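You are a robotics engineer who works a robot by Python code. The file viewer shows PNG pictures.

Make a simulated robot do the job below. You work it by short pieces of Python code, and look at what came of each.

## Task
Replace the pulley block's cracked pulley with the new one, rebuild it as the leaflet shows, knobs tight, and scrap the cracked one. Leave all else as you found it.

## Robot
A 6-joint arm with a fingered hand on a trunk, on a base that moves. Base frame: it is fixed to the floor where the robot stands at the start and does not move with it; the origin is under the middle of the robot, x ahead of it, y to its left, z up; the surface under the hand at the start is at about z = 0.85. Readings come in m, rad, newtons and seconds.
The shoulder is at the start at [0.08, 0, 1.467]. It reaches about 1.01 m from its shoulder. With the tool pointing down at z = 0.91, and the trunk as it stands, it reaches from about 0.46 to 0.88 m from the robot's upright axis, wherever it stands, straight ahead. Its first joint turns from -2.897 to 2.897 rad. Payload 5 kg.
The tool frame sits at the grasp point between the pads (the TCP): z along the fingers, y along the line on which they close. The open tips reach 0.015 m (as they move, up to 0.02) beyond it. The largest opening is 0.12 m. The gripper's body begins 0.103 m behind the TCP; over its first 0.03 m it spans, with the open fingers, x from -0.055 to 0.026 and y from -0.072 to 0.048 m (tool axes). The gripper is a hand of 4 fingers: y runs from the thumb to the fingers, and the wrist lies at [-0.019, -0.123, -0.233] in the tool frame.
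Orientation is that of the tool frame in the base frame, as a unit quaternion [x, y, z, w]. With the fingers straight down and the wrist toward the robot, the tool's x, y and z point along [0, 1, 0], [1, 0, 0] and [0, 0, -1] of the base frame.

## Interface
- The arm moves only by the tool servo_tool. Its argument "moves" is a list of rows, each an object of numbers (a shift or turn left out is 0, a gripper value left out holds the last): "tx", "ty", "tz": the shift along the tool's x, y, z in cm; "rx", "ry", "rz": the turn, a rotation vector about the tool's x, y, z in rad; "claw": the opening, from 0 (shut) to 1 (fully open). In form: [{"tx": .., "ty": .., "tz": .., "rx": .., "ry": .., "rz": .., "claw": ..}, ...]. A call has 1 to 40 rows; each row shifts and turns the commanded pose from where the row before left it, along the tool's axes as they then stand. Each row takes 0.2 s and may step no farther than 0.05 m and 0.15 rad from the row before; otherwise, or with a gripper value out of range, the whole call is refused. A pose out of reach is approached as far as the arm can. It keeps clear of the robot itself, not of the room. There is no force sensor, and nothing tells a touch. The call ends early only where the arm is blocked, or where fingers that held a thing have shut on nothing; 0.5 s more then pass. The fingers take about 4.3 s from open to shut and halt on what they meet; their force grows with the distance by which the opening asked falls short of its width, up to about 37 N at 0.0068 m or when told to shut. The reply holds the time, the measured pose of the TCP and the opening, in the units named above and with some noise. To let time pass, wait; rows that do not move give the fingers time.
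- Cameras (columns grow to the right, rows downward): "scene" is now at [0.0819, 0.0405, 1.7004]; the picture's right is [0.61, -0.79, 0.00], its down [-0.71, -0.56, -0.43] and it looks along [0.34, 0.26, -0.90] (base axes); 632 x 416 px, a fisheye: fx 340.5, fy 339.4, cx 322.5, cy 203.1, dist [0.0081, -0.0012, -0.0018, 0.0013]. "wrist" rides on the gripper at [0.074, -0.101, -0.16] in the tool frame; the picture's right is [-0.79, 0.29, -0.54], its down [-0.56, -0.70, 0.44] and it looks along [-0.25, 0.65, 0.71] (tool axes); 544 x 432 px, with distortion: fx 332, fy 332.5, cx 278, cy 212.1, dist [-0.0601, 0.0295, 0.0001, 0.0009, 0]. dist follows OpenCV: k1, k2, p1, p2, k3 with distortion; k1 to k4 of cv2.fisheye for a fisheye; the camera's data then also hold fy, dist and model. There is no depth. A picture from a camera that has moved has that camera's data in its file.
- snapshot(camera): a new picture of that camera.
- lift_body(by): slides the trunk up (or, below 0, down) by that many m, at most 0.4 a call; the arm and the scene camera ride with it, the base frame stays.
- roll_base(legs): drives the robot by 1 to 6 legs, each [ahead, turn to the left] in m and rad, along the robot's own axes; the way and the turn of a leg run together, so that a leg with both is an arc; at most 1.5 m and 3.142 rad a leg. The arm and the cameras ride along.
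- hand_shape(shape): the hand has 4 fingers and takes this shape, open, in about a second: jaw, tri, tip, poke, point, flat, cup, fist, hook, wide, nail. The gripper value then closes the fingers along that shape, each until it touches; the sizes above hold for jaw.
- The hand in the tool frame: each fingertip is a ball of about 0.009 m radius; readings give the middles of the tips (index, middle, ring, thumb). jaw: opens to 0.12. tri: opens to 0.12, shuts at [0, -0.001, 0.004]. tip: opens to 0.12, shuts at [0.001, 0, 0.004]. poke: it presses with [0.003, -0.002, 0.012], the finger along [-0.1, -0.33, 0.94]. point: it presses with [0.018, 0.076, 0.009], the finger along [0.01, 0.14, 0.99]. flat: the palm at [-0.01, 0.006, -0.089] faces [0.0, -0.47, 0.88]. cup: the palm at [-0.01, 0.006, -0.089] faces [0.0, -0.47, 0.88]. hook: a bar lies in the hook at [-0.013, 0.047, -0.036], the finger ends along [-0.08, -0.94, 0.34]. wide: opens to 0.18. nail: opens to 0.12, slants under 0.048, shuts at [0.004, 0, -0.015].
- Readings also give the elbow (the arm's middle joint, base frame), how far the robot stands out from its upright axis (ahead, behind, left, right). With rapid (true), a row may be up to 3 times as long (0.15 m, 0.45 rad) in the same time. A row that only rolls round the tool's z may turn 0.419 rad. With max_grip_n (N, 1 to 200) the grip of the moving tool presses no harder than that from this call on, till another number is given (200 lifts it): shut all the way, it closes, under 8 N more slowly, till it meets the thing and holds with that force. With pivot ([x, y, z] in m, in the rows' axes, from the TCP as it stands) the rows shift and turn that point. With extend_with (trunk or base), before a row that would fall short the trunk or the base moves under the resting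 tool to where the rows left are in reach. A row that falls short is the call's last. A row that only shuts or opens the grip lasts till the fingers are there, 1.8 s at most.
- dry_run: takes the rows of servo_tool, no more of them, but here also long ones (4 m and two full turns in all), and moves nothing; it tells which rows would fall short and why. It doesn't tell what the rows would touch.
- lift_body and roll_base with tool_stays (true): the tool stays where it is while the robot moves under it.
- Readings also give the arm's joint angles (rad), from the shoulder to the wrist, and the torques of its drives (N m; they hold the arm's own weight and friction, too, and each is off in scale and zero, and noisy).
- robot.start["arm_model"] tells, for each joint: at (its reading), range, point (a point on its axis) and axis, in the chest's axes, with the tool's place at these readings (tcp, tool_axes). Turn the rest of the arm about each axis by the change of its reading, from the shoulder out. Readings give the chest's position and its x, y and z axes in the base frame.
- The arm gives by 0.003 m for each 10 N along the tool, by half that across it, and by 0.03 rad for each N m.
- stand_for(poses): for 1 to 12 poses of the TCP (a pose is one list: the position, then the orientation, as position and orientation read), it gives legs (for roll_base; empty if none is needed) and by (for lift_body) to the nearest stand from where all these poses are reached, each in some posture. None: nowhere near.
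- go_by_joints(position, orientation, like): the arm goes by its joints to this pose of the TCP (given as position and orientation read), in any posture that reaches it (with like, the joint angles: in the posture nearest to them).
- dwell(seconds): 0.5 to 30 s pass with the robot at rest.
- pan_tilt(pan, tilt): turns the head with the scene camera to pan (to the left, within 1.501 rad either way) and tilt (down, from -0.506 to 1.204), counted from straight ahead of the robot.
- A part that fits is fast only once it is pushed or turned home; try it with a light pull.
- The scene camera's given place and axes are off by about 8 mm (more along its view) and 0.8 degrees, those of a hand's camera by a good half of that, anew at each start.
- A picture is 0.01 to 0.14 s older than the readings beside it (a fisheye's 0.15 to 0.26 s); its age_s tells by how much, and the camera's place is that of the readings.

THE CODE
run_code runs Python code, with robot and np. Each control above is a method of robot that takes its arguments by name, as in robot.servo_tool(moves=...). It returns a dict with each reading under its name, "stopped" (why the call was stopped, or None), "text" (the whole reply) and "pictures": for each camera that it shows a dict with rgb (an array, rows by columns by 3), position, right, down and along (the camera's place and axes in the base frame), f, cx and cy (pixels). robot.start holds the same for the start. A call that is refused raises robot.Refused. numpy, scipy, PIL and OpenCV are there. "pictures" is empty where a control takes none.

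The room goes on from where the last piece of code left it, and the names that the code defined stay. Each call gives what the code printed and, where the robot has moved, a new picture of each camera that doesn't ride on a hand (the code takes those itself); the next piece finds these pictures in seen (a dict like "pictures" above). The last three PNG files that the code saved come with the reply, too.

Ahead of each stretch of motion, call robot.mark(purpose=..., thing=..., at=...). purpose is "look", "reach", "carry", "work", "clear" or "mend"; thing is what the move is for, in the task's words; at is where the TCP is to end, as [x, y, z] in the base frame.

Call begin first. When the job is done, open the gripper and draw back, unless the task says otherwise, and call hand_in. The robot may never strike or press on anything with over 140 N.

Request:
begin()

```text
The code runs in /workdir/runs/start0.
clock: 0.0
position: [0.5149, 0.2997, 1.0543]
orientation: [0.707, 0.708, 0.0, 0.0]
opening: 0.1197
shape: jaw
fingertips: [[0.0085, 0.0671, 0.0047], [-0.0131, 0.0686, 0.0048], [-0.035, 0.0684, 0.0003], [-0.0004, -0.0688, 0.0029]]
joint angles: [-0.731, 0.264, 0.0, 2.054, -0.424, -1.785, 0.525]
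joint torques: [-0.08, 16.62, -0.88, 7.67, -0.57, 1.34, -0.26]
elbow: [0.187, 0.0952, 1.0865]
trunk travel left (down, up): [-0.747, 0.093]
robot x, y, heading: [0.0035, -0.0034, -0.001]
stands out: [0.607, 0.296, 0.391, 0.338]
chest position: [0.0, 0.0006, 1.4682]
chest axes: [[1.0, 0.0, -0.0001], [0.0, 1.0, -0.0001], [0.0001, 0.0001, 1.0]]
head pan, tilt: [0.661, 1.127]
at 0 s; pictures: scene
```

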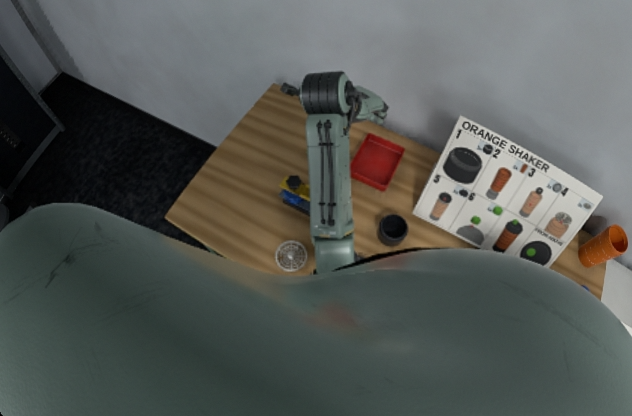

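```python
import numpy as np, cv2
from PIL import Image
print({k:v for k,v in robot.start.items() if k not in('pictures','text')})
def save(p,name,scale=2,crop=None):
    im=Image.fromarray(p['rgb'])
    if crop: im=im.crop(crop)
    im=im.resize((int(im.width*scale),int(im.height*scale)),Image.LANCZOS)
    im.save(name)
s=robot.snapshot(camera='scene'); w=robot.snapshot(camera='wrist')
print(s['text']); 
ps=s['pictures']['scene']; pw=w['pictures']['wrist']
print({k:v for k,v in ps.items() if k!='rgb'})
print({k:v for k,v in pw.items() if k!='rgb'})
save(ps,'s.png'); save(pw,'w.png')
```

```text
{'stopped': None, 'clock': 0.0, 'position': [0.5149, 0.2997, 1.0543], 'orientation': [0.707, 0.708, 0.0, 0.0], 'opening': 0.1197, 'shape': 'jaw', 'fingertips': [[0.0085, 0.0671, 0.0047], [-0.0131, 0.0686, 0.0048], [-0.035, 0.0684, 0.0003], [-0.0004, -0.0688, 0.0029]], 'joint angles': [-0.731, 0.264, 0.0, 2.054, -0.424, -1.785, 0.525], 'joint torques': [-0.08, 16.62, -0.88, 7.67, -0.57, 1.34, -0.26], 'elbow': [0.187, 0.0952, 1.0865], 'trunk travel left (down, up)': [-0.747, 0.093], 'robot x, y, heading': [0.0035, -0.0034, -0.001], 'stands out': [0.607, 0.296, 0.391, 0.338], 'chest position': [0.0, 0.0006, 1.4682], 'chest axes': [[1.0, 0.0, -0.0001], [0.0, 1.0, -0.0001], [0.0001, 0.0001, 1.0]], 'head pan, tilt': [0.661, 1.127], 'arm_model': {'at': [-0.73199, 0.26337, 0.0, 2.0539, -0.42394, -1.78617, 0.52622], 'range': [[-2.86234, 2.86234], [-1.15192, 2.16421], [0.0, 0.0], [0.03491, 2.56563], [-2.86234, 2.86234], [-2.00713, 2.00713], [-3.00197, 3.00197]], 'point': [[0.0799, -0.0001, 0.1051], [0.0799, -0.0001, 0.0001], [0.1036, 0.0211, -0.1178], [0.1866, 0.0957, -0.3829], [0.2655, 0.1666, -0.3375], [0.3917, 0.28, -0.1805], [0.4338, 0.2801, -0.2364]], 'axis': [[0.0001, 0.0001, -1.0],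 [0.6684, -0.7438, 0.0], [0.0, 0.0, 0.0], [0.6684, -0.7438, 0.0], [0.546, 0.4906, 0.6791], [0.4014, -0.8647, 0.3019], [0.6017, 0.0004, -0.7987]], 'slides': [False, False, False, False, False, False, False], 'tcp': [0.5146, 0.2996, -0.4135], 'tool_axes': [[-0.0003, 1.0, 0.0003], [1.0, 0.0003, -0.0001], [-0.0001, 0.0003, -1.0]]}}
taken
{'position': array([0.0819, 0.0405, 1.7004]), 'right': array([ 0.6144, -0.789 ,  0.    ]), 'down': array([-0.7127, -0.5551, -0.4288]), 'along': array([ 0.3384,  0.2635, -0.9034]), 'f': 340.5, 'cx': 322.5, 'cy': 203.1, 'fy': 339.4, 'dist': array([ 0.0081, -0.0012, -0.0018,  0.0013]), 'model': 'fisheye', 'age_s': 0.174}
{'position': array([0.414 , 0.3734, 1.2143]), 'right': array([ 0.2886, -0.7894,  0.5417]), 'down': array([-0.7001, -0.56  , -0.4431]), 'along': array([ 0.6531, -0.2514, -0.7143]), 'f': 332.0, 'cx': 278.0, 'cy': 212.1, 'fy': 332.5, 'dist': array([-0.0601,  0.0295,  0.0001,  0.0009,  0.    ]), 'model': 'radial', 'age_s': 0.045}
at 0 s; pictures: s.png, w.png
```

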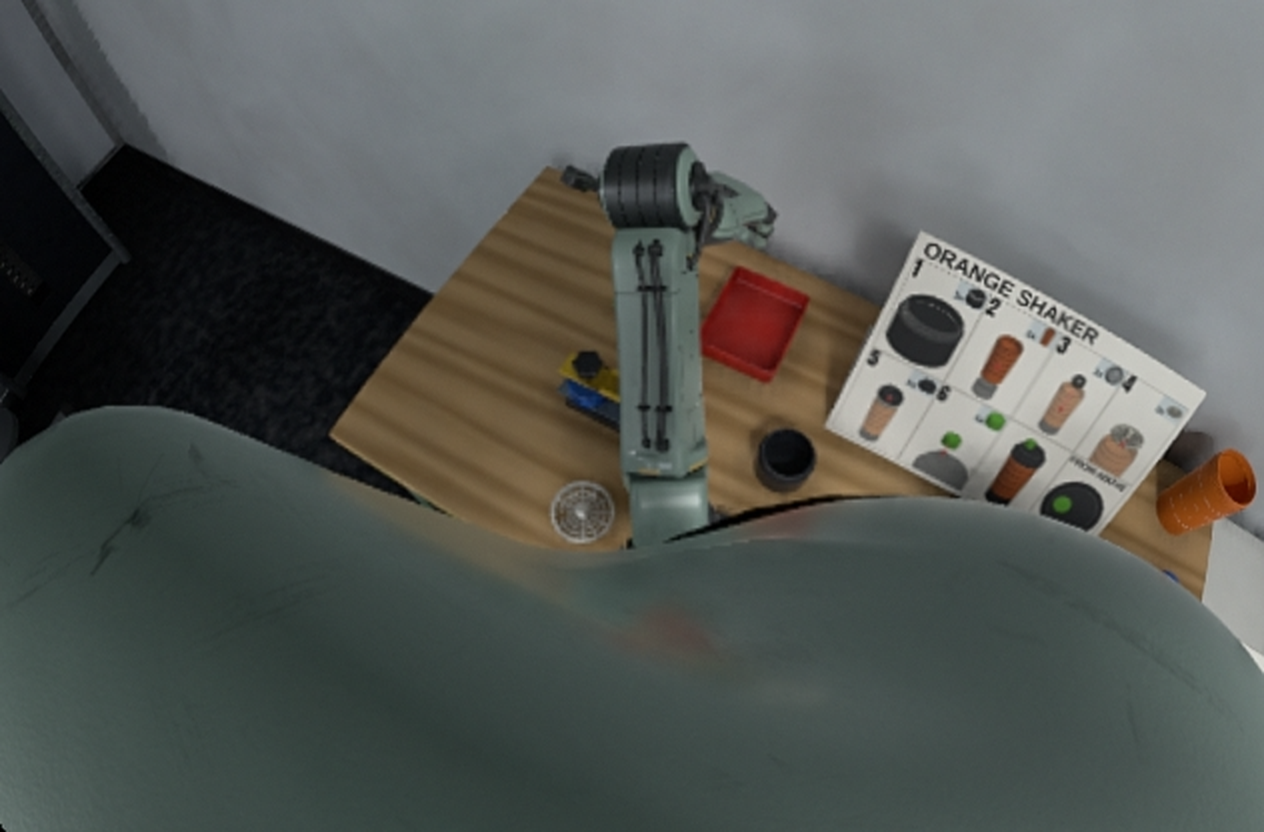

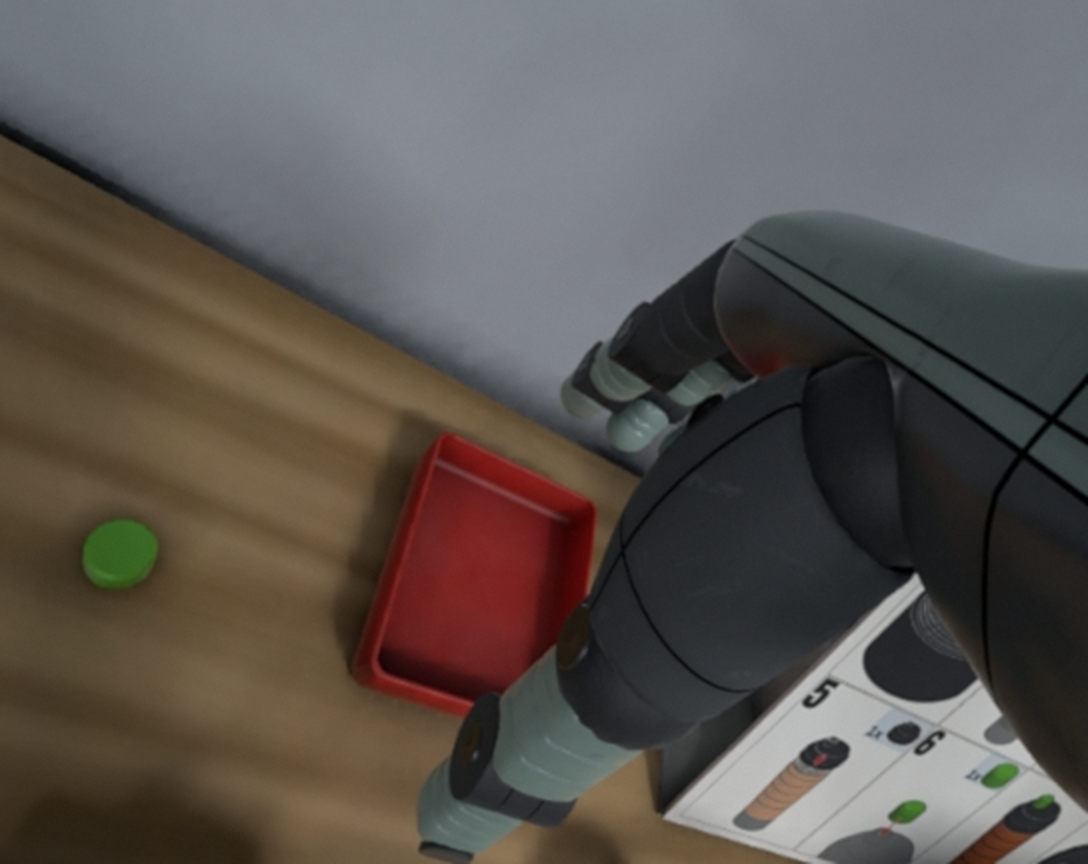

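```python
robot.mark(purpose='look',thing='table with pulley block and leaflet',at=[0.515,0.3,1.054])
r=robot.pan_tilt(pan=-0.15,tilt=0.95)
print(r['text'])
ps=robot.snapshot(camera='scene')['pictures']['scene']
print({k:v for k,v in ps.items() if k!='rgb'})
S1=ps
save(ps,'s.png',2.5)
```

```text
clock: 1.5
position: [0.5149, 0.2997, 1.0544]
orientation: [0.707, 0.708, 0.0, 0.0]
opening: 0.1197
shape: jaw
fingertips: [[0.0085, 0.0671, 0.0047], [-0.0131, 0.0686, 0.0048], [-0.035, 0.0684, 0.0003], [-0.0004, -0.0688, 0.0029]]
joint angles: [-0.731, 0.264, 0.0, 2.054, -0.424, -1.785, 0.525]
joint torques: [0.41, 17.09, -0.47, 7.52, -0.57, 1.37, -0.17]
elbow: [0.187, 0.0952, 1.0865]
trunk travel left (down, up): [-0.747, 0.093]
robot x, y, heading: [0.0035, -0.0034, -0.001]
stands out: [0.607, 0.296, 0.391, 0.338]
chest position: [0.0, 0.0006, 1.4682]
chest axes: [[1.0, 0.0, 0.0], [0.0, 1.0, -0.0001], [0.0, 0.0001, 1.0]]
head pan, tilt: [-0.148, 0.951]
{'position': array([ 0.1079, -0.0114,  1.7132]), 'right': array([-1.470e-01, -9.891e-01,  1.000e-04]), 'down': array([-0.8055,  0.1197, -0.5803]), 'along': array([ 0.574 , -0.0854, -0.8144]), 'f': 340.5, 'cx': 322.5, 'cy': 203.1, 'fy': 339.4, 'dist': array([ 0.0081, -0.0012, -0.0018,  0.0013]), 'model': 'fisheye', 'age_s': 0.177}
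at 2 s; pictures: scene, s.png
```

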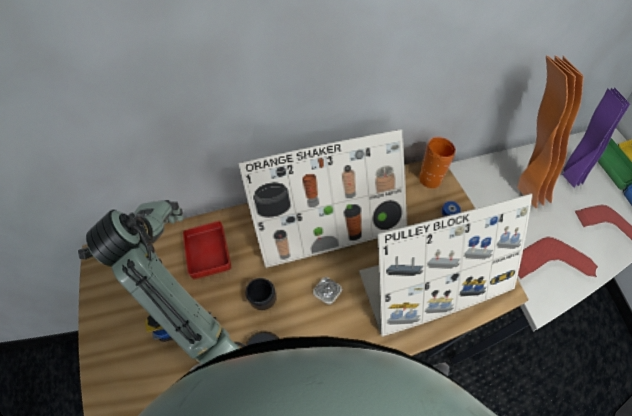

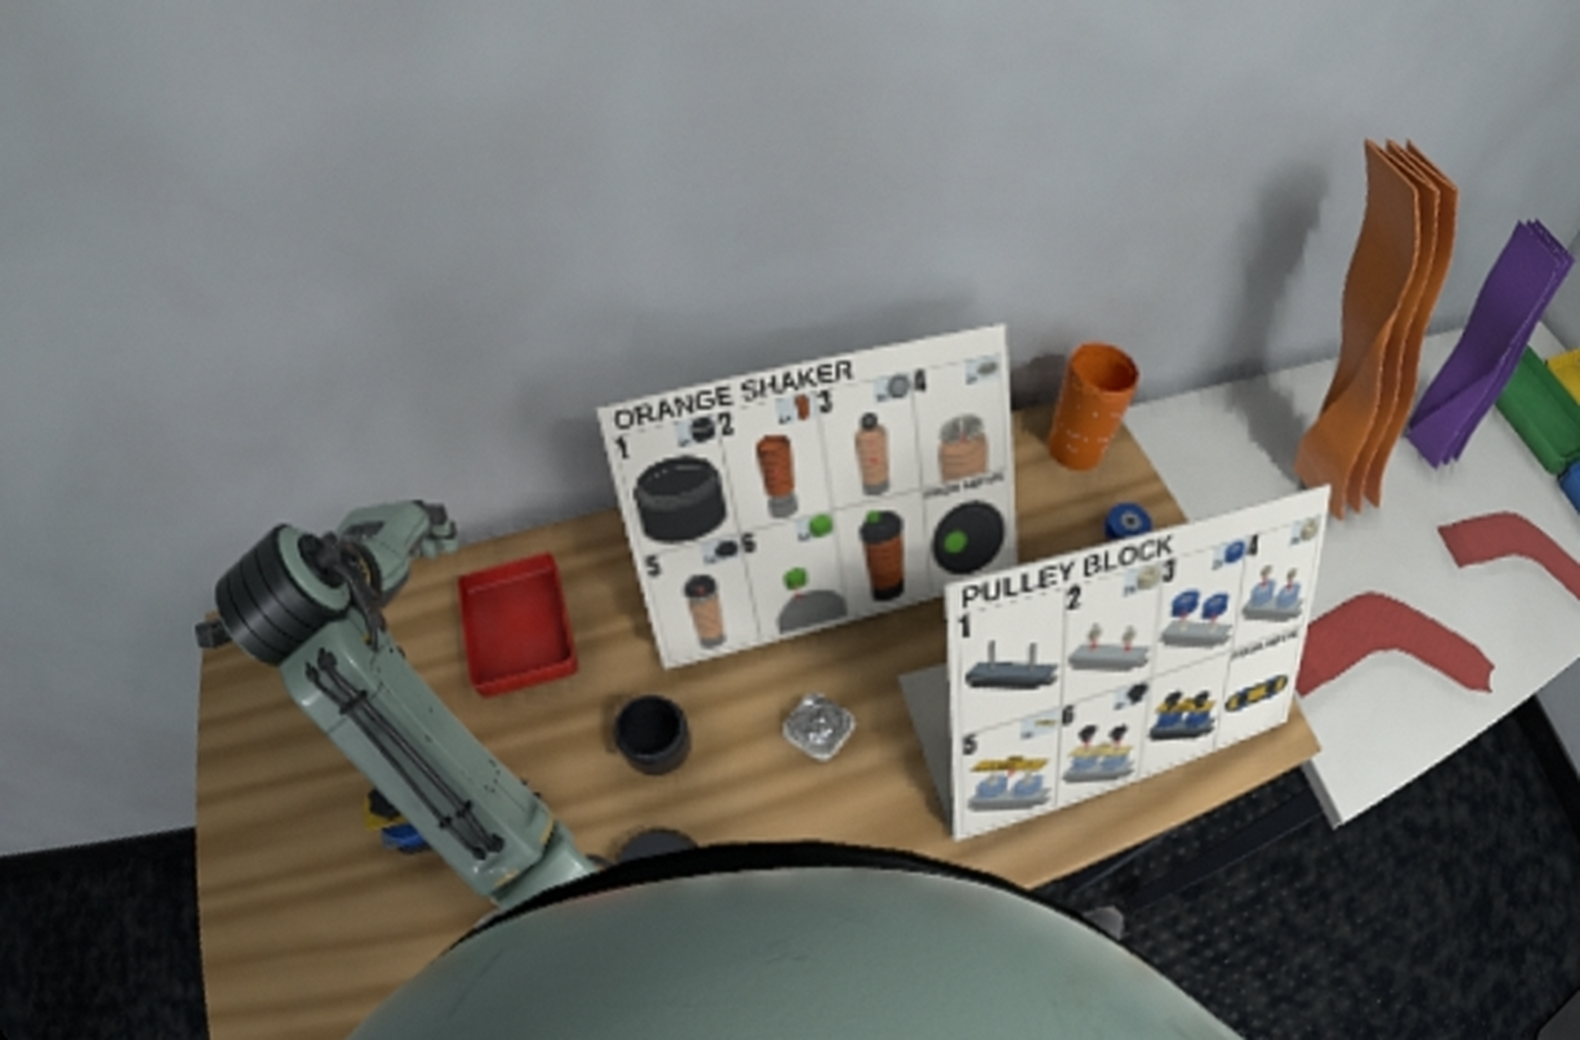

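```python
from scipy.spatial.transform import Rotation as R
def Kof(p): return np.array([[p['f'],0,p['cx']],[0,p['fy'],p['cy']],[0,0,1.]])
def Rof(p): return np.stack([p['right'],p['down'],p['along']],1)
def ray(p,uv):
    uv=np.array(uv,float).reshape(-1,1,2)
    if p['model']=='fisheye': n=cv2.fisheye.undistortPoints(uv,Kof(p),np.array(p['dist'],float))
    else: n=cv2.undistortPoints(uv,Kof(p),np.array(p['dist'],float))
    n=n.reshape(-1,2); d=np.c_[n,np.ones(len(n))]@Rof(p).T
    return d/np.linalg.norm(d,axis=1,keepdims=True)
def hit(p,uv,z):
    d=ray(p,uv); o=np.array(p['position']); t=(z-o[2])/d[:,2]
    return np.squeeze(o+d*t[:,None])
def proj(p,X):
    X=np.array(X,float).reshape(-1,3); c=(X-np.array(p['position']))@Rof(p)
    if p['model']=='fisheye': uv,_=cv2.fisheye.projectPoints(c.reshape(-1,1,3),np.zeros(3),np.zeros(3),Kof(p),np.array(p['dist'],float))
    else: uv,_=cv2.projectPoints(c,np.zeros(3),np.zeros(3),Kof(p),np.array(p['dist'],float))
    return np.squeeze(uv)
def snap(cam,n=6):
    ps=[robot.snapshot(camera=cam)['pictures'][cam] for _ in range(n)]
    p=dict(ps[-1]); p['rgb']=np.clip(np.mean([q['rgb'].astype(float) for q in ps],0)+.5,0,255).astype(np.uint8)
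    for k in('position','right','down','along'): p[k]=np.mean([q[k] for q in ps],0)
    return p
np.set_printoptions(precision=4,suppress=True)
S1=snap('scene',10)
save(S1,'a.png',8,(370,190,540,340))
for n,uv in dict(new=(451,210),tray=(207,250),cup=(261,298),ash=(327,291),pl1=(382,335),pl2=(515,289),sl1=(266,267),block=(160,333),tabc=(528,299),orange=(430,184)).items(): print(n,hit(S1,uv,0.85))
print(robot.snapshot(camera='scene').get('clock'))
```

```text
new [ 0.6285 -0.5068  0.85  ]
tray [0.5977 0.2604 0.85  ]
cup [0.431  0.1069 0.85  ]
ash [ 0.4278 -0.0712  0.85  ]
pl1 [ 0.2829 -0.1913  0.85  ]
pl2 [ 0.323  -0.6192  0.85  ]
sl1 [0.5219 0.0867 0.85  ]
block [0.3519 0.3977 0.85  ]
tabc [ 0.2814 -0.6517  0.85  ]
orange [ 0.7414 -0.4709  0.85  ]
None
at 2 s; pictures: a.png
```

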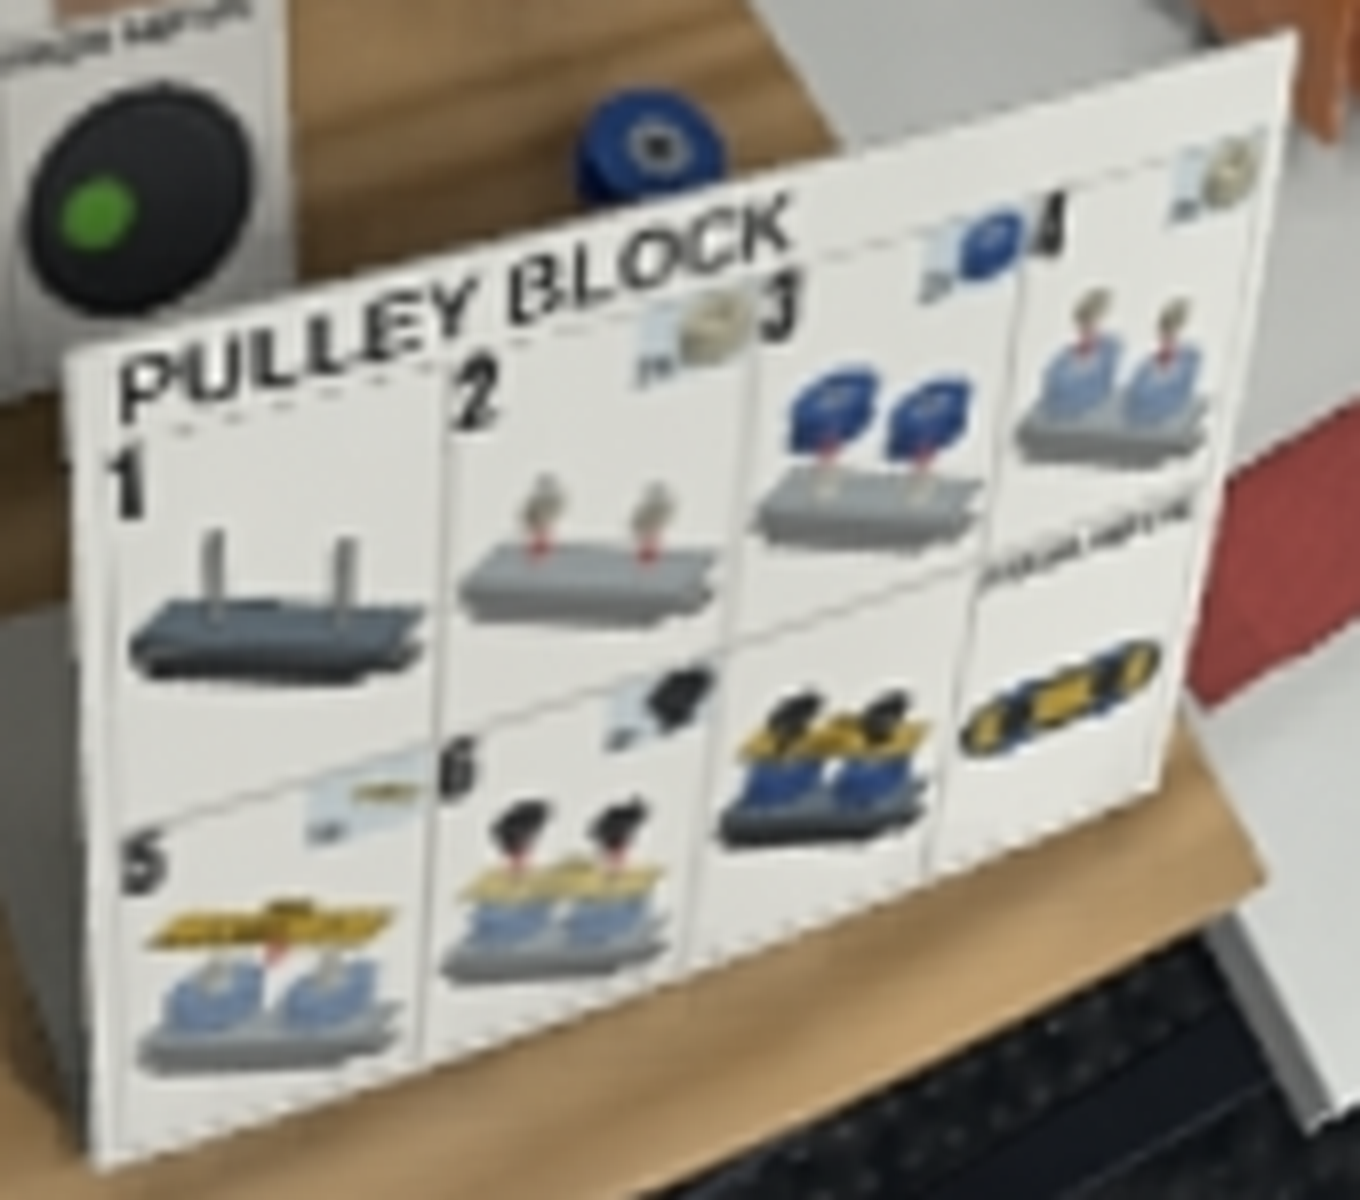

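```python
S0=robot.start['pictures']['scene']; W0=snap('wrist',6)
save(S0,'a.png',10,(260,150,420,290))
save(S1,'b.png',8,(130,270,300,370))
for n,uv in dict(tc1=(166,217),tc2=(274,84),strainer=(291,256),tray1=(369,134),tray2=(404,149),tray3=(384,189),tray4=(349,175),cup=(392,235),tc3=(580,231)).items(): print(n,hit(S0,uv,0.85))
print('green',hit(W0,(60,277),0.855))
print('knob',hit(S0,(294,181),0.95))
AM=robot.start['arm_model']
def fk(q,allp=False):
    T=np.eye(4); pts=[]
    for i in range(7):
        p=np.array(AM['point'][i]); a=np.array(AM['axis'][i])
        pts.append(T[:3,:3]@p+T[:3,3])
        if np.linalg.norm(a)<.5: continue
        Ri=R.from_rotvec(a/np.linalg.norm(a)*(q[i]-AM['at'][i])).as_matrix()
        Ti=np.eye(4); Ti[:3,:3]=Ri; Ti[:3,3]=p-Ri@p
        T=T@Ti
    P=T[:3,:3]@np.array(AM['tcp'])+T[:3,3]; Rt=T[:3,:3]@np.array(AM['tool_axes']).T
    return (P,Rt,np.array(pts)) if allp else (P,Rt)
print(fk(AM['at'],True))
print(fk([0]*7,True))
```

```text
tc1 [0.0849 0.6205 0.85  ]
tc2 [0.6625 0.7088 0.85  ]
strainer [0.2296 0.2593 0.85  ]
tray1 [0.6792 0.3213 0.85  ]
tray2 [0.7008 0.2042 0.85  ]
tray3 [0.5435 0.1776 0.85  ]
tray4 [0.5187 0.2835 0.85  ]
cup [0.4401 0.0826 0.85  ]
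tc3 [ 0.839 -0.44   0.85 ]
green [0.512  0.4251 0.855 ]
knob [0.3677 0.3543 0.95  ]
(array([ 0.5146,  0.2996, -0.4135]), array([[-0.0003,  1.    , -0.0001],
       [ 1.    ,  0.0003,  0.0003],
       [ 0.0003, -0.0001, -1.    ]]), array([[ 0.0799, -0.0001,  0.1051],
       [ 0.0799, -0.0001,  0.0001],
       [ 0.1036,  0.0211, -0.1178],
       [ 0.1866,  0.0957, -0.3829],
       [ 0.2655,  0.1666, -0.3375],
       [ 0.3917,  0.28  , -0.1805],
       [ 0.4338,  0.2801, -0.2364]]))
(array([ 0.038 ,  0.0194, -1.0069]), array([[-0.0001,  0.7987, -0.6017],
       [ 1.    ,  0.0001, -0.0001],
       [-0.    , -0.6017, -0.7987]]), array([[ 0.0799, -0.0001,  0.1051],
       [ 0.0799, -0.0001,  0.0001],
       [ 0.0799, -0.0002, -0.122 ],
       [ 0.1186, -0.0001, -0.407 ],
       [ 0.0799, -0.0001, -0.5157],
       [ 0.0799, -0.0001, -0.7469],
       [ 0.08  , -0.    , -0.8169]]))
at 2 s; pictures: a.png, b.png
```

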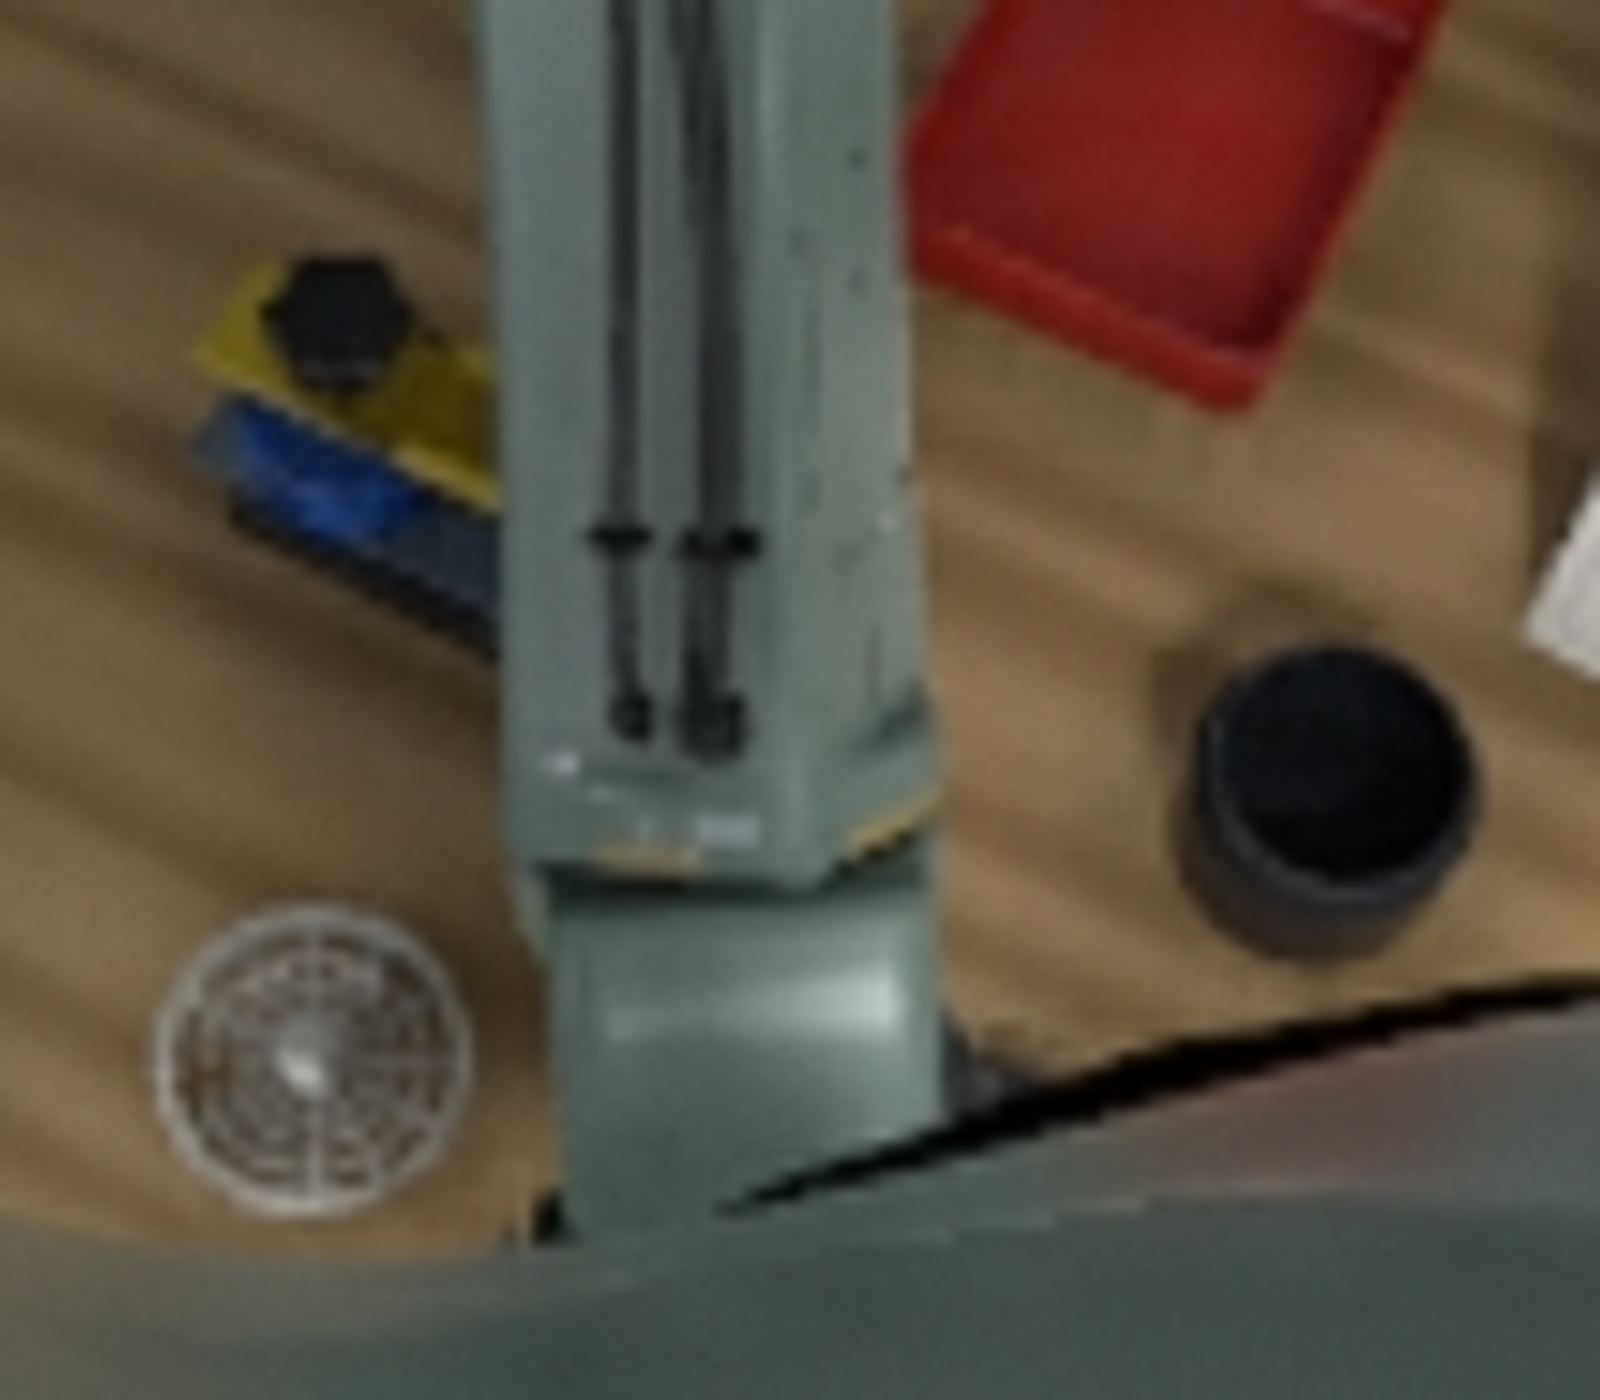

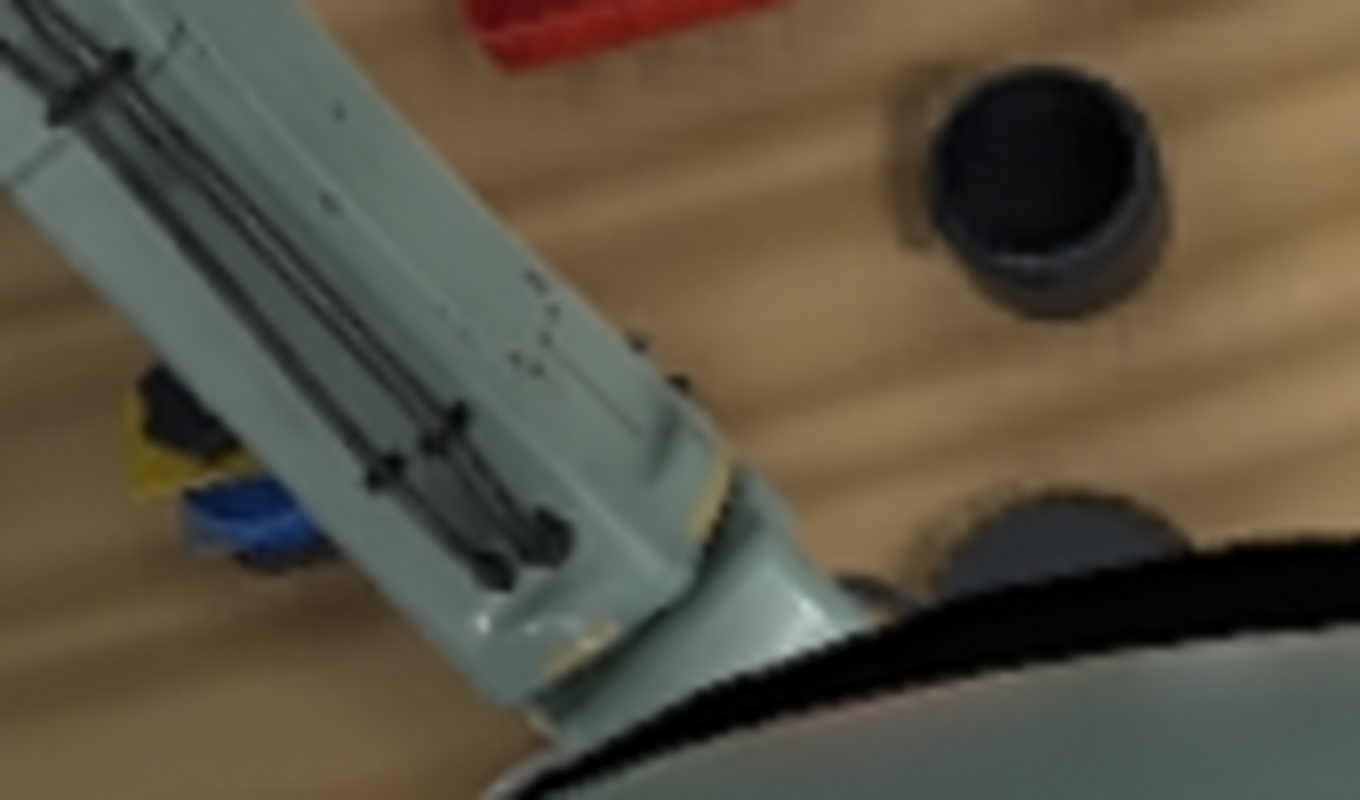

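```python
for z in (1.0,1.05,1.08,1.1,1.12,1.15):
    a=hit(S1,(378,234),z); b=hit(S1,(532,194),z); c=hit(S1,(239,163),z); d=hit(S1,(402,130),z)
    print(z,a,b,round(np.linalg.norm(a-b),3),c,d,round(np.linalg.norm(c-d),3))
print(hit(S1,(360,270),.85))
from scipy.optimize import least_squares
RNG=np.array(AM['range'])
def Rdown(psi):
    return R.from_rotvec([0,0,psi]).as_matrix()@np.array([[0,1,0],[1,0,0],[0,0,-1.]])
WT=np.array([-0.0195,-0.123,-0.233])
R0=fk([0]*7)[1]
def ik(P,Rt,chest=(0,0,1.468),head=0.):
    Rc=R.from_rotvec([0,0,head]).as_matrix()
    P=Rc.T@(np.array(P)-np.array(chest)); Rt=Rc.T@Rt
    W=P+Rt@WT-np.array([0.08,0,0])
    q1=-np.arctan2(W[1],W[0]); r=np.hypot(W[0],W[1]); h=-W[2]
    L1=np.hypot(.0387,.407); a1=np.arctan2(.0387,.407); L2=np.hypot(.0387,.3399); a2=np.arctan2(-.0387,.3399)
    D=(r*r+h*h-L1*L1-L2*L2)/(2*L1*L2)
    if abs(D)>1: return None
    e=np.arccos(D); t1=np.arctan2(r,h)-np.arctan2(L2*np.sin(e),L1+L2*np.cos(e))
    q2=t1-a1; q4=e+a1-a2
    Ra=R.from_rotvec([0,0,-q1]).as_matrix()@R.from_rotvec([0,-(q2+q4),0]).as_matrix()
    M=Ra.T@Rt@R0.T
    a,b,c=R.from_matrix(M).as_euler('ZYZ')
    return np.array([q1,q2,0,q4,-a,-b,-c])
print(ik([0.5149,0.2997,1.0543],Rdown(0)))
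def ok(q,m=0.03): 
    return q is not None and all((RNG[i,0]+m<=q[i]<=RNG[i,1]-m) for i in (0,1,3,4,5,6))
for ch in [(0,0,1.468),(0,0,1.555),(-0.1,0,1.555),(-0.2,0,1.555),(-0.25,0,1.555)]:
  for P in [(0.368,0.354,0.945),(0.385,0.26,0.945),(0.385,0.26,0.89),(0.3,0.5,0.86)]:
    g=[d for d in range(-180,270,5) if ok(ik(P,Rdown(np.radians(d)),ch))]
    segs=np.split(g,np.where(np.diff(g)>5)[0]+1)
    print(ch,P,[(int(s[0]),int(s[-1])) for s in segs if len(s)], ik(P,Rdown(0.6),ch))
```

```text
1.0 [ 0.4987 -0.2065  1.    ] [ 0.5513 -0.715   1.    ] 0.511 [0.7869 0.1311 1.    ] [ 0.8552 -0.3767  1.    ] 0.512
1.05 [ 0.4713 -0.1929  1.05  ] [ 0.5202 -0.6657  1.05  ] 0.475 [0.7393 0.1211 1.05  ] [ 0.8029 -0.3511  1.05  ] 0.476
1.08 [ 0.4549 -0.1847  1.08  ] [ 0.5015 -0.6361  1.08  ] 0.454 [0.7107 0.1151 1.08  ] [ 0.7714 -0.3357  1.08  ] 0.455
1.1 [ 0.4439 -0.1792  1.1   ] [ 0.4891 -0.6164  1.1   ] 0.44 [0.6917 0.1111 1.1   ] [ 0.7505 -0.3255  1.1   ] 0.441
1.12 [ 0.433  -0.1737  1.12  ] [ 0.4767 -0.5966  1.12  ] 0.425 [0.6727 0.1071 1.12  ] [ 0.7295 -0.3152  1.12  ] 0.426
1.15 [ 0.4165 -0.1655  1.15  ] [ 0.458 -0.567  1.15 ] 0.404 [0.6441 0.1011 1.15  ] [ 0.6981 -0.2998  1.15  ] 0.405
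[ 0.4752 -0.1711  0.85  ]
[-0.7319  0.2634  0.      2.0531 -0.4242 -1.7855  0.5266]
(0, 0, 1.468) (0.368, 0.354, 0.945) [(-30, 135)] [-0.9365 -0.0644  0.      2.1028 -0.2023 -1.4232  0.3027]
(0, 0, 1.468) (0.385, 0.26, 0.945) [(-35, 115)] [-0.6828 -0.2057  0.      2.2368 -0.0506 -1.3873  0.0756]
(0, 0, 1.468) (0.385, 0.26, 0.89) [(-45, 130)] [-0.6828 -0.2431  0.      2.1017 -0.0531 -1.215   0.0849]
(0, 0, 1.468) (0.3, 0.5, 0.86) [(-180, -160), (-85, 200)] [-1.268   0.1344  0.      1.6174 -0.4044 -1.2441  0.6989]
(0, 0, 1.555) (0.368, 0.354, 0.945) [(-50, 160)] [-0.9365 -0.1128  0.      1.8899 -0.2177 -1.1677  0.3592]
(0, 0, 1.555) (0.385, 0.26, 0.945) [(-55, 140)] [-0.6828 -0.2534  0.      2.0157 -0.0553 -1.1189  0.0905]
(0, 0, 1.555) (0.385, 0.26, 0.89) [(-75, 165)] [-0.6828 -0.2531  0.      1.8545 -0.0609 -0.9583  0.1014]
(0, 0, 1.555) (0.3, 0.5, 0.86) [(-45, 160)] [-1.268   0.1482  0.      1.3442 -0.4563 -1.0081  0.8185]
(-0.1, 0, 1.555) (0.368, 0.354, 0.945) [(-180, -155), (-120, -115), (-80, 205), (240, 245)] [-0.7341  0.0518  0.      1.7127 -0.0893 -1.1247  0.1461]
(-0.1, 0, 1.555) (0.385, 0.26, 0.945) [(-75, 150)] [-0.5065 -0.0483  0.      1.8244  0.0621 -1.1332 -0.101 ]
(-0.1, 0, 1.555) (0.385, 0.26, 0.89) [(-180, -160), (-130, 200), (230, 265)] [-0.5065 -0.0499  0.      1.6651  0.0681 -0.9727 -0.113 ]
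(-0.1, 0, 1.555) (0.3, 0.5, 0.86) [(-30, 130)] [-1.0651  0.2565  0.      1.1972 -0.3539 -0.8925  0.6091]
(-0.2, 0, 1.555) (0.368, 0.354, 0.945) [(-75, 130)] [-0.594   0.2486  0.      1.4588  0.0041 -1.0618 -0.0067]
(-0.2, 0, 1.555) (0.385, 0.26, 0.945) [(-105, 140), (255, 265)] [-0.3984  0.1727  0.      1.5621  0.1355 -1.1026 -0.2231]
(-0.2, 0, 1.555) (0.385, 0.26, 0.89) [(-85, 120)] [-0.3984  0.177   0.      1.3954  0.1496 -0.9418 -0.2501]
(-0.2, 0, 1.555) (0.3, 0.5, 0.86) [(-10, 95)] [-0.8991  0.4303  0.      0.9319 -0.2616 -0.7555  0.4341]
(-0.25, 0, 1.555) (0.368, 0.354, 0.945) [(-60, 110)] [-0.5404  0.3608  0.      1.2945  0.0424 -1.0109 -0.07  ]
(-0.25, 0, 1.555) (0.385, 0.26, 0.945) [(-85, 115)] [-0.3593  0.2916  0.      1.3975  0.1649 -1.0633 -0.2742]
(-0.25, 0, 1.555) (0.385, 0.26, 0.89) [(-65, 100)] [-0.3593  0.3035  0.      1.2187  0.1844 -0.8989 -0.309 ]
(-0.25, 0, 1.555) (0.3, 0.5, 0.86) [(5, 75)] [-0.8294  0.5592  0.      0.7113 -0.228  -0.6501  0.3672]
at 2 s; pictures: none, as the robot has not moved
```

```python
from scipy.spatial.transform import Slerp
CMD={'P':np.array([0.5149,0.2997,1.0543]),'R':Rdown(0)}
LAST={'r':r}
def mkrows(poses,claws=None,P0=None,R0_=None):
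    P=CMD['P'] if P0 is None else P0; Rt=CMD['R'] if R0_ is None else R0_
    rows=[]
    for i,(Pn,Rn) in enumerate(poses):
        t=Rt.T@(np.array(Pn)-P)*100; rv=R.from_matrix(Rt.T@Rn).as_rotvec()
        row={k:float(round(v,6)) for k,v in zip(('tx','ty','tz','rx','ry','rz'),np.r_[t,rv]) if abs(v)>1e-6}
        if not row: row={'tx':0.}
        if claws is not None and claws[i] is not None: row['claw']=float(claws[i])
        rows.append(row); P=np.array(Pn); Rt=Rn
    return rows
def plan(wps,v=0.035,w=0.13,blend=0.03,P0=None,R0_=None,ease=True):
    """smooth path through waypoints [(P,R),...]; corners rounded within blend"""
    Ps=[CMD['P'] if P0 is None else P0]+[np.array(a,float) for a,b in wps]; Rs=[CMD['R'] if R0_ is None else R0_]+[b for a,b in wps]
    vs=np.broadcast_to(v,len(wps))
    T=[0]
    for i in range(len(wps)):
        T.append(T[-1]+max(np.linalg.norm(Ps[i+1]-Ps[i])/vs[i],R.from_matrix(Rs[i].T@Rs[i+1]).magnitude()/w,1e-3))
    T=np.array(T); sl=Slerp(T,R.from_matrix(np.array(Rs))); Ps=np.array(Ps)
    lin=lambda t:np.array([np.interp(t,T,Ps[:,k]) for k in range(3)])
    def pos(t):
        for i in range(1,len(T)-1):
            la=np.linalg.norm(Ps[i]-Ps[i-1])+1e-9; lb=np.linalg.norm(Ps[i+1]-Ps[i])+1e-9
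            ta=T[i]-(T[i]-T[i-1])*min(.45,blend/la); tb=T[i]+(T[i+1]-T[i])*min(.45,blend/lb)
            if ta<t<tb:
                s=.5*(t-ta)/(T[i]-ta) if t<T[i] else .5+.5*(t-T[i])/(tb-T[i])
                return (1-s)**2*lin(ta)+2*s*(1-s)*Ps[i]+s*s*lin(tb)
        return lin(t)
    n=int(np.ceil(T[-1]+(1.0 if ease else 0))); sp=np.ones(n)
    if ease and n>=3: sp[0]=.5; sp[-1]=.5
    ts=np.cumsum(sp)/sp.sum()*T[-1]; ts[-1]=T[-1]
    return [(pos(t),sl(min(t,T[-1])).as_matrix()) for t in ts]
def pose(r): return np.array(r['position']),R.from_quat(r['orientation']).as_matrix()
def rep(r):
    LAST['r']=r
    P,Rt=pose(r)
    print('t',r['clock'],'stop',r['stopped'],'P',P,'err mm',(P-CMD['P'])*1000,'rot',R.from_matrix(Rt@CMD['R'].T).as_rotvec(),'open',r['opening'],'chest',r['chest position'][2])
    print('   q',r['joint angles'],'tau',r['joint torques'])
def run(poses,claw=None,claws=None,**kw):
    if claws is None: claws=[claw]+[None]*(len(poses)-1)
    for k in range(0,len(poses),40):
        ps=poses[k:k+40]
        r=robot.servo_tool(moves=mkrows(ps,claws[k:k+40]),**kw)
        CMD['P'],CMD['R']=np.array(ps[-1][0]),ps[-1][1]
        if r['stopped']: print(r['text']); break
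    rep(r); return r
def dry(poses,**kw):
    d=robot.dry_run(moves=mkrows(poses,**kw)); print(d['text']); return d
ps=plan([((0.37,0.36,1.03),Rdown(np.radians(-35)))])
print(len(ps)); d=dry(ps)
for P,Rt in ps: print(ik(P,Rt,(0,0,1.555)))
```

```text
6
would fall short: row 4, 5, 6 (row 4: joint 5 at its end (1 is at the shoulder); short by 0.012 m and 0.052 rad; no clear posture reaches the last pose from here; it does with the base -0.2 m ahead and 0.0 to the left; it does with the tool turned by [0.209, -0.157, 0.0] rad about the base axes; with extend_with the robot looks for a place from which the rows are in reach)
fingertips at the last pose, as now bent (base frame): [[0.43, 0.328, 1.025], [0.418, 0.309, 1.024], [0.406, 0.291, 1.029], [0.313, 0.4, 1.028]]
[-0.7809  0.151   0.      1.9117 -0.4656 -1.5948  0.7179]
[-0.8771  0.147   0.      1.9017 -0.5563 -1.6773  0.8935]
[-0.9688  0.1544  0.      1.8768 -0.6274 -1.7694  1.0634]
[-1.0535  0.1716  0.      1.8391 -0.677  -1.8664  1.2288]
[-1.1301  0.1967  0.      1.7902 -0.7043 -1.9636  1.3927]
[-1.1651  0.2117  0.      1.7623 -0.7092 -2.011   1.4752]
at 2 s; pictures: scene
```

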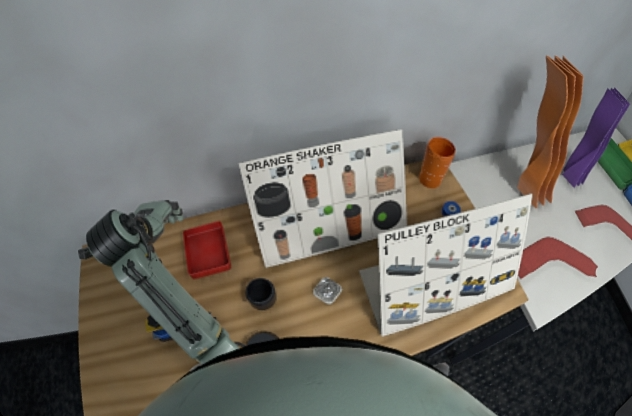

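```python
def board(a,b,c,d,n=25):
    u=np.linspace(0,1,2*n)[:,None,None]; v=np.linspace(0,1,n)[None,:,None]
    return ((1-v)*((1-u)*a+u*b)+v*((1-u)*c+u*d)).reshape(-1,3)
B1=board(hit(S1,(382,335),.85),hit(S1,(515,289),.85),hit(S1,(378,234),1.113),hit(S1,(532,194),1.113))
sa=hit(S1,(266,267),.85); sc=hit(S1,(239,163),1.113); sd=hit(S1,(402,130),1.113)
B2=board(sa,sa+sd-sc,sc,sd)
NP=hit(S1,(452,208.5),0.875); print('new',NP)
print('orange',hit(S1,(430,180),.85),[hit(S1,(441,147.5),z) for z in(.95,.98,1.0)])
def segd(X,a,b):
    t=np.clip((X-a)@(b-a)/((b-a)@(b-a)),0,1); return np.min(np.linalg.norm(X-a-t[:,None]*(b-a),axis=1))
def clear(P,Rt,ch,head=0,X=None):
    X=np.r_[B1,B2] if X is None else X
    q=ik(P,Rt,ch,head)
    if not ok(q): return None
    _,_,pts=fk(q,True); pts=pts@R.from_rotvec([0,0,head]).as_matrix().T+np.array(ch)
    cam=P+Rt@np.array([.074,-.101,-.16]); palm=P+Rt@np.array([-.015,-.01,-.11])
    return np.array([min(segd(X,pts[3],pts[4]),segd(X,pts[4],pts[5]))-.045,segd(X,pts[5],palm)-.05,np.min(np.linalg.norm(X-cam,axis=1))-.03])
for xy,head in [((0,0),0),((0,0),-.7),((0.05,-.15),-.5),((0.05,-.3),-.5),((0.0,-.1),-.7),((0,-.4),0)]:
    res=[]
    for z in (1.42,1.45,1.48,1.5,1.52,1.54,1.555):
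        for d in range(-200,60,10):
            for tilt in (0,):
                Rt=Rdown(np.radians(d))@R.from_rotvec([tilt,0,0]).as_matrix()
                c=clear(NP-[0,0,.008],Rt,(*xy,z),head)
                if c is not None: res.append((round(c.min(),3),z,d,tilt,c))
    res.sort(key=lambda x:-x[0]); print(xy,head); [print('  ',x) for x in res[:4]]
```

```text
new [ 0.6184 -0.498   0.875 ]
orange [ 0.7582 -0.4769  0.85  ] [array([ 0.8118, -0.5111,  0.95  ]), array([ 0.7841, -0.4915,  0.98  ]), array([ 0.7657, -0.4784,  1.    ])]
(0, 0) 0
   (np.float64(-0.003), 1.42, -110, 0, array([-0.0035,  0.0413,  0.0783]))
   (np.float64(-0.007), 1.48, -90, 0, array([-0.0067,  0.0713,  0.0414]))
   (np.float64(-0.009), 1.45, -100, 0, array([-0.0092,  0.0556,  0.0585]))
   (np.float64(-0.01), 1.52, -70, 0, array([-0.0105,  0.0494,  0.0277]))
(0, 0) -0.7
   (np.float64(0.008), 1.48, -100, 0, array([0.0078, 0.0556, 0.0585]))
   (np.float64(-0.005), 1.5, -90, 0, array([-0.0052,  0.0713,  0.0414]))
   (np.float64(-0.01), 1.52, -80, 0, array([-0.0099,  0.0698,  0.0302]))
   (np.float64(-0.011), 1.54, -70, 0, array([-0.0113,  0.0494,  0.0277]))
(0.05, -0.15) -0.5
   (np.float64(0.037), 1.52, -140, 0, array([0.0415, 0.0366, 0.1429]))
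   (np.float64(0.027), 1.54, -130, 0, array([0.0275, 0.0304, 0.1214]))
   (np.float64(0.025), 1.48, -150, 0, array([0.0248, 0.0498, 0.1637]))
   (np.float64(0.024), 1.45, -160, 0, array([0.0235, 0.0674, 0.1834]))
(0.05, -0.3) -0.5
   (np.float64(0.039), 1.52, -160, 0, array([0.0387, 0.0674, 0.1834]))
   (np.float64(0.038), 1.54, -150, 0, array([0.0384, 0.0498, 0.1637]))
   (np.float64(0.035), 1.5, -170, 0, array([0.0351, 0.0877, 0.2018]))
   (np.float64(0.029), 1.555, -140, 0, array([0.029 , 0.0366, 0.1429]))
(0.0, -0.1) -0.7
   (np.float64(0.015), 1.48, -120, 0, array([0.0146, 0.0321, 0.0997]))
   (np.float64(0.011), 1.54, -100, 0, array([0.0109, 0.0556, 0.0585]))
   (np.float64(-0.002), 1.555, -90, 0, array([-0.0024,  0.0713,  0.0414]))
   (np.float64(-0.003), 1.5, -110, 0, array([-0.0026,  0.0413,  0.0783]))
(0, -0.4) 0
   (np.float64(0.05), 1.5, -150, 0, array([0.0496, 0.0498, 0.1637]))
   (np.float64(0.037), 1.52, -140, 0, array([0.0368, 0.0366, 0.1429]))
   (np.float64(0.029), 1.54, -130, 0, array([0.0285, 0.0304, 0.1214]))
   (np.float64(0.019), 1.45, -170, 0, array([0.0186, 0.0877, 0.2018]))
at 2 s; pictures: none, as the robot has not moved
```

```python
for bx in (0,-0.1,-0.14,-0.18):
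  ch=np.array((bx,0,1.555))
  for P in [(0.368,0.354,0.945),(0.368,0.354,1.0),(0.385,0.26,0.945),(0.385,0.26,1.0),(0.28,0.46,0.86)]:
    g=[d for d in range(-130,230,5) if ok(ik(P,Rdown(np.radians(d)),ch))]
    segs=np.split(g,np.where(np.diff(g)>5)[0]+1)
    print(bx,P,[(int(s[0]),int(s[-1])) for s in segs if len(s)])
sh=np.array([0.14,0,-0.087])
for P in [(0.368,0.354,0.945),(0.385,0.26,0.945)]:
    d=dry([(np.array(P)+sh,Rdown(np.radians(a))) for a in range(0,-130,-10)])
    d=dry([(np.array(P)+sh,Rdown(np.radians(a))) for a in range(0,210,10)])
```

```text
0 (0.368, 0.354, 0.945) [(-50, 160)]
0 (0.368, 0.354, 1.0) [(-35, 145)]
0 (0.385, 0.26, 0.945) [(-55, 140)]
0 (0.385, 0.26, 1.0) [(-40, 125)]
0 (0.28, 0.46, 0.86) [(-70, 185)]
-0.1 (0.368, 0.354, 0.945) [(-120, -115), (-80, 205)]
-0.1 (0.368, 0.354, 1.0) [(-55, 150)]
-0.1 (0.385, 0.26, 0.945) [(-75, 150)]
-0.1 (0.385, 0.26, 1.0) [(-55, 130)]
-0.1 (0.28, 0.46, 0.86) [(-55, 150)]
-0.14 (0.368, 0.354, 0.945) [(-100, 165)]
-0.14 (0.368, 0.354, 1.0) [(-65, 200)]
-0.14 (0.385, 0.26, 0.945) [(-85, 200)]
-0.14 (0.385, 0.26, 1.0) [(-65, 135)]
-0.14 (0.28, 0.46, 0.86) [(-45, 135)]
-0.18 (0.368, 0.354, 0.945) [(-85, 140)]
-0.18 (0.368, 0.354, 1.0) [(-105, 160)]
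-0.18 (0.385, 0.26, 0.945) [(-115, 155)]
-0.18 (0.385, 0.26, 1.0) [(-75, 155), (190, 195)]
-0.18 (0.28, 0.46, 0.86) [(-40, 120)]
would fall short: row 13 (row 13: the arm is stretched; short by 0.003 m and 0.209 rad; the last pose is in reach with the trunk moved by -0.05 m; with extend_with the robot looks for a place from which the rows are in reach)
fingertips at the last pose, as now bent (base frame): [[0.481, 0.291, 0.854], [0.461, 0.301, 0.853], [0.442, 0.312, 0.858], [0.542, 0.414, 0.856]]
would fall short: row 19, 20, 21 (row 19: the arm is stretched; short by 0.003 m and 0.192 rad; the last pose is in reach with the trunk moved by -0.05 m; with extend_with the robot looks for a place from which the rows are in reach)
fingertips at the last pose, as now bent (base frame): [[0.447, 0.323, 0.854], [0.438, 0.344, 0.853], [0.431, 0.364, 0.858], [0.573, 0.378, 0.856]]
would fall short: row 12, 13 (row 12: joint 5 at its end (1 is at the shoulder); short by 0.004 m and 0.07 rad; the last pose is in reach with the trunk moved by 0.05 m; with extend_with the robot looks for a place from which the rows are in reach)
fingertips at the last pose, as now bent (base frame): [[0.498, 0.197, 0.854], [0.478, 0.207, 0.853], [0.459, 0.218, 0.858], [0.559, 0.32, 0.856]]
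every row is in reach
fingertips at the last pose, as now bent (base frame): [[0.464, 0.229, 0.854], [0.455, 0.25, 0.853], [0.448, 0.27, 0.858], [0.59, 0.284, 0.856]]
at 2 s; pictures: scene
```

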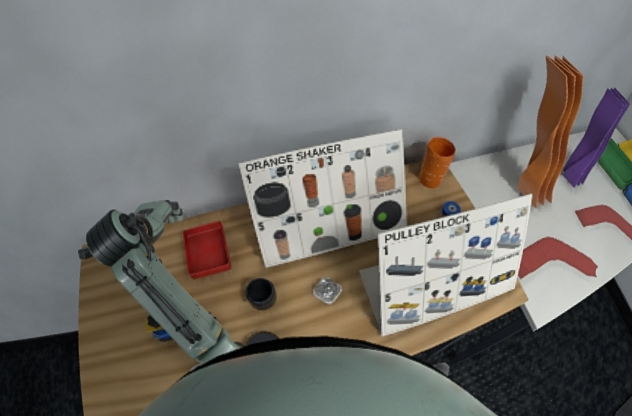

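```python
robot.mark(purpose='reach',thing='left knob of the pulley block',at=[0.37,0.35,1.03])
r=robot.lift_body(by=0.085,tool_stays=True); rep(r)
r=robot.roll_base(legs=[[-0.14,0]]); print(r['text'])
r=robot.pan_tilt(pan=0.55,tilt=1.0); 
CMD['P'],CMD['R']=pose(r); rep(r)
VIEWS={}
def look(name,cam='wrist',n=6):
    p=snap(cam,n); p['tcp']=pose(LAST['r']); p['cmd']=(CMD['P'].copy(),CMD['R'].copy()); p['tips']=np.array(LAST['r']['fingertips']); VIEWS[name]=p; return p
S2=look('S2','scene'); W2=look('W2')
save(S2,'s.png',2.5); save(W2,'w.png',2.5)
```

```text
t 3.4 stop None P [0.5148 0.2986 1.0542] err mm [-0.1 -1.1 -0.1] rot [0.     0.     0.0014] open 0.1199 chest 1.5502
   q [-0.733, 0.161, 0.0, 1.916, -0.414, -1.567, 0.625] tau [0.22, 15.47, -0.36, 9.14, -0.72, 1.24, -0.24]
clock: 4.9
position: [0.3793, 0.2996, 1.0527]
orientation: [0.707, 0.707, 0.0, -0.001]
opening: 0.1199
shape: jaw
fingertips: [[0.0085, 0.0671, 0.0047], [-0.0131, 0.0686, 0.0048], [-0.035, 0.0684, 0.0003], [0.0001, -0.0704, 0.0019]]
joint angles: [-0.733, 0.161, 0.0, 1.916, -0.414, -1.567, 0.623]
joint torques: [0.07, 15.66, -0.59, 8.92, -0.66, 1.23, -0.16]
elbow: [0.0206, 0.0688, 1.1557]
trunk travel left (down, up): [-0.83, 0.01]
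robot x, y, heading: [-0.1363, -0.0007, -0.004]
stands out: [0.609, 0.296, 0.391, 0.338]
chest position: [-0.135, 0.0004, 1.5499]
chest axes: [[1.0, -0.0017, -0.0026], [0.0017, 1.0, -0.0001], [0.0026, 0.0001, 1.0]]
head pan, tilt: [-0.148, 0.951]
t 6.4 stop None P [0.3765 0.2992 1.054 ] err mm [0. 0. 0.] rot [0. 0. 0.] open 0.1199 chest 1.5501
   q [-0.733, 0.161, 0.0, 1.918, -0.414, -1.567, 0.623] tau [0.1, 15.4, -0.88, 8.53, -0.81, 1.34, -0.18]
at 6 s; pictures: scene, s.png, w.png
```

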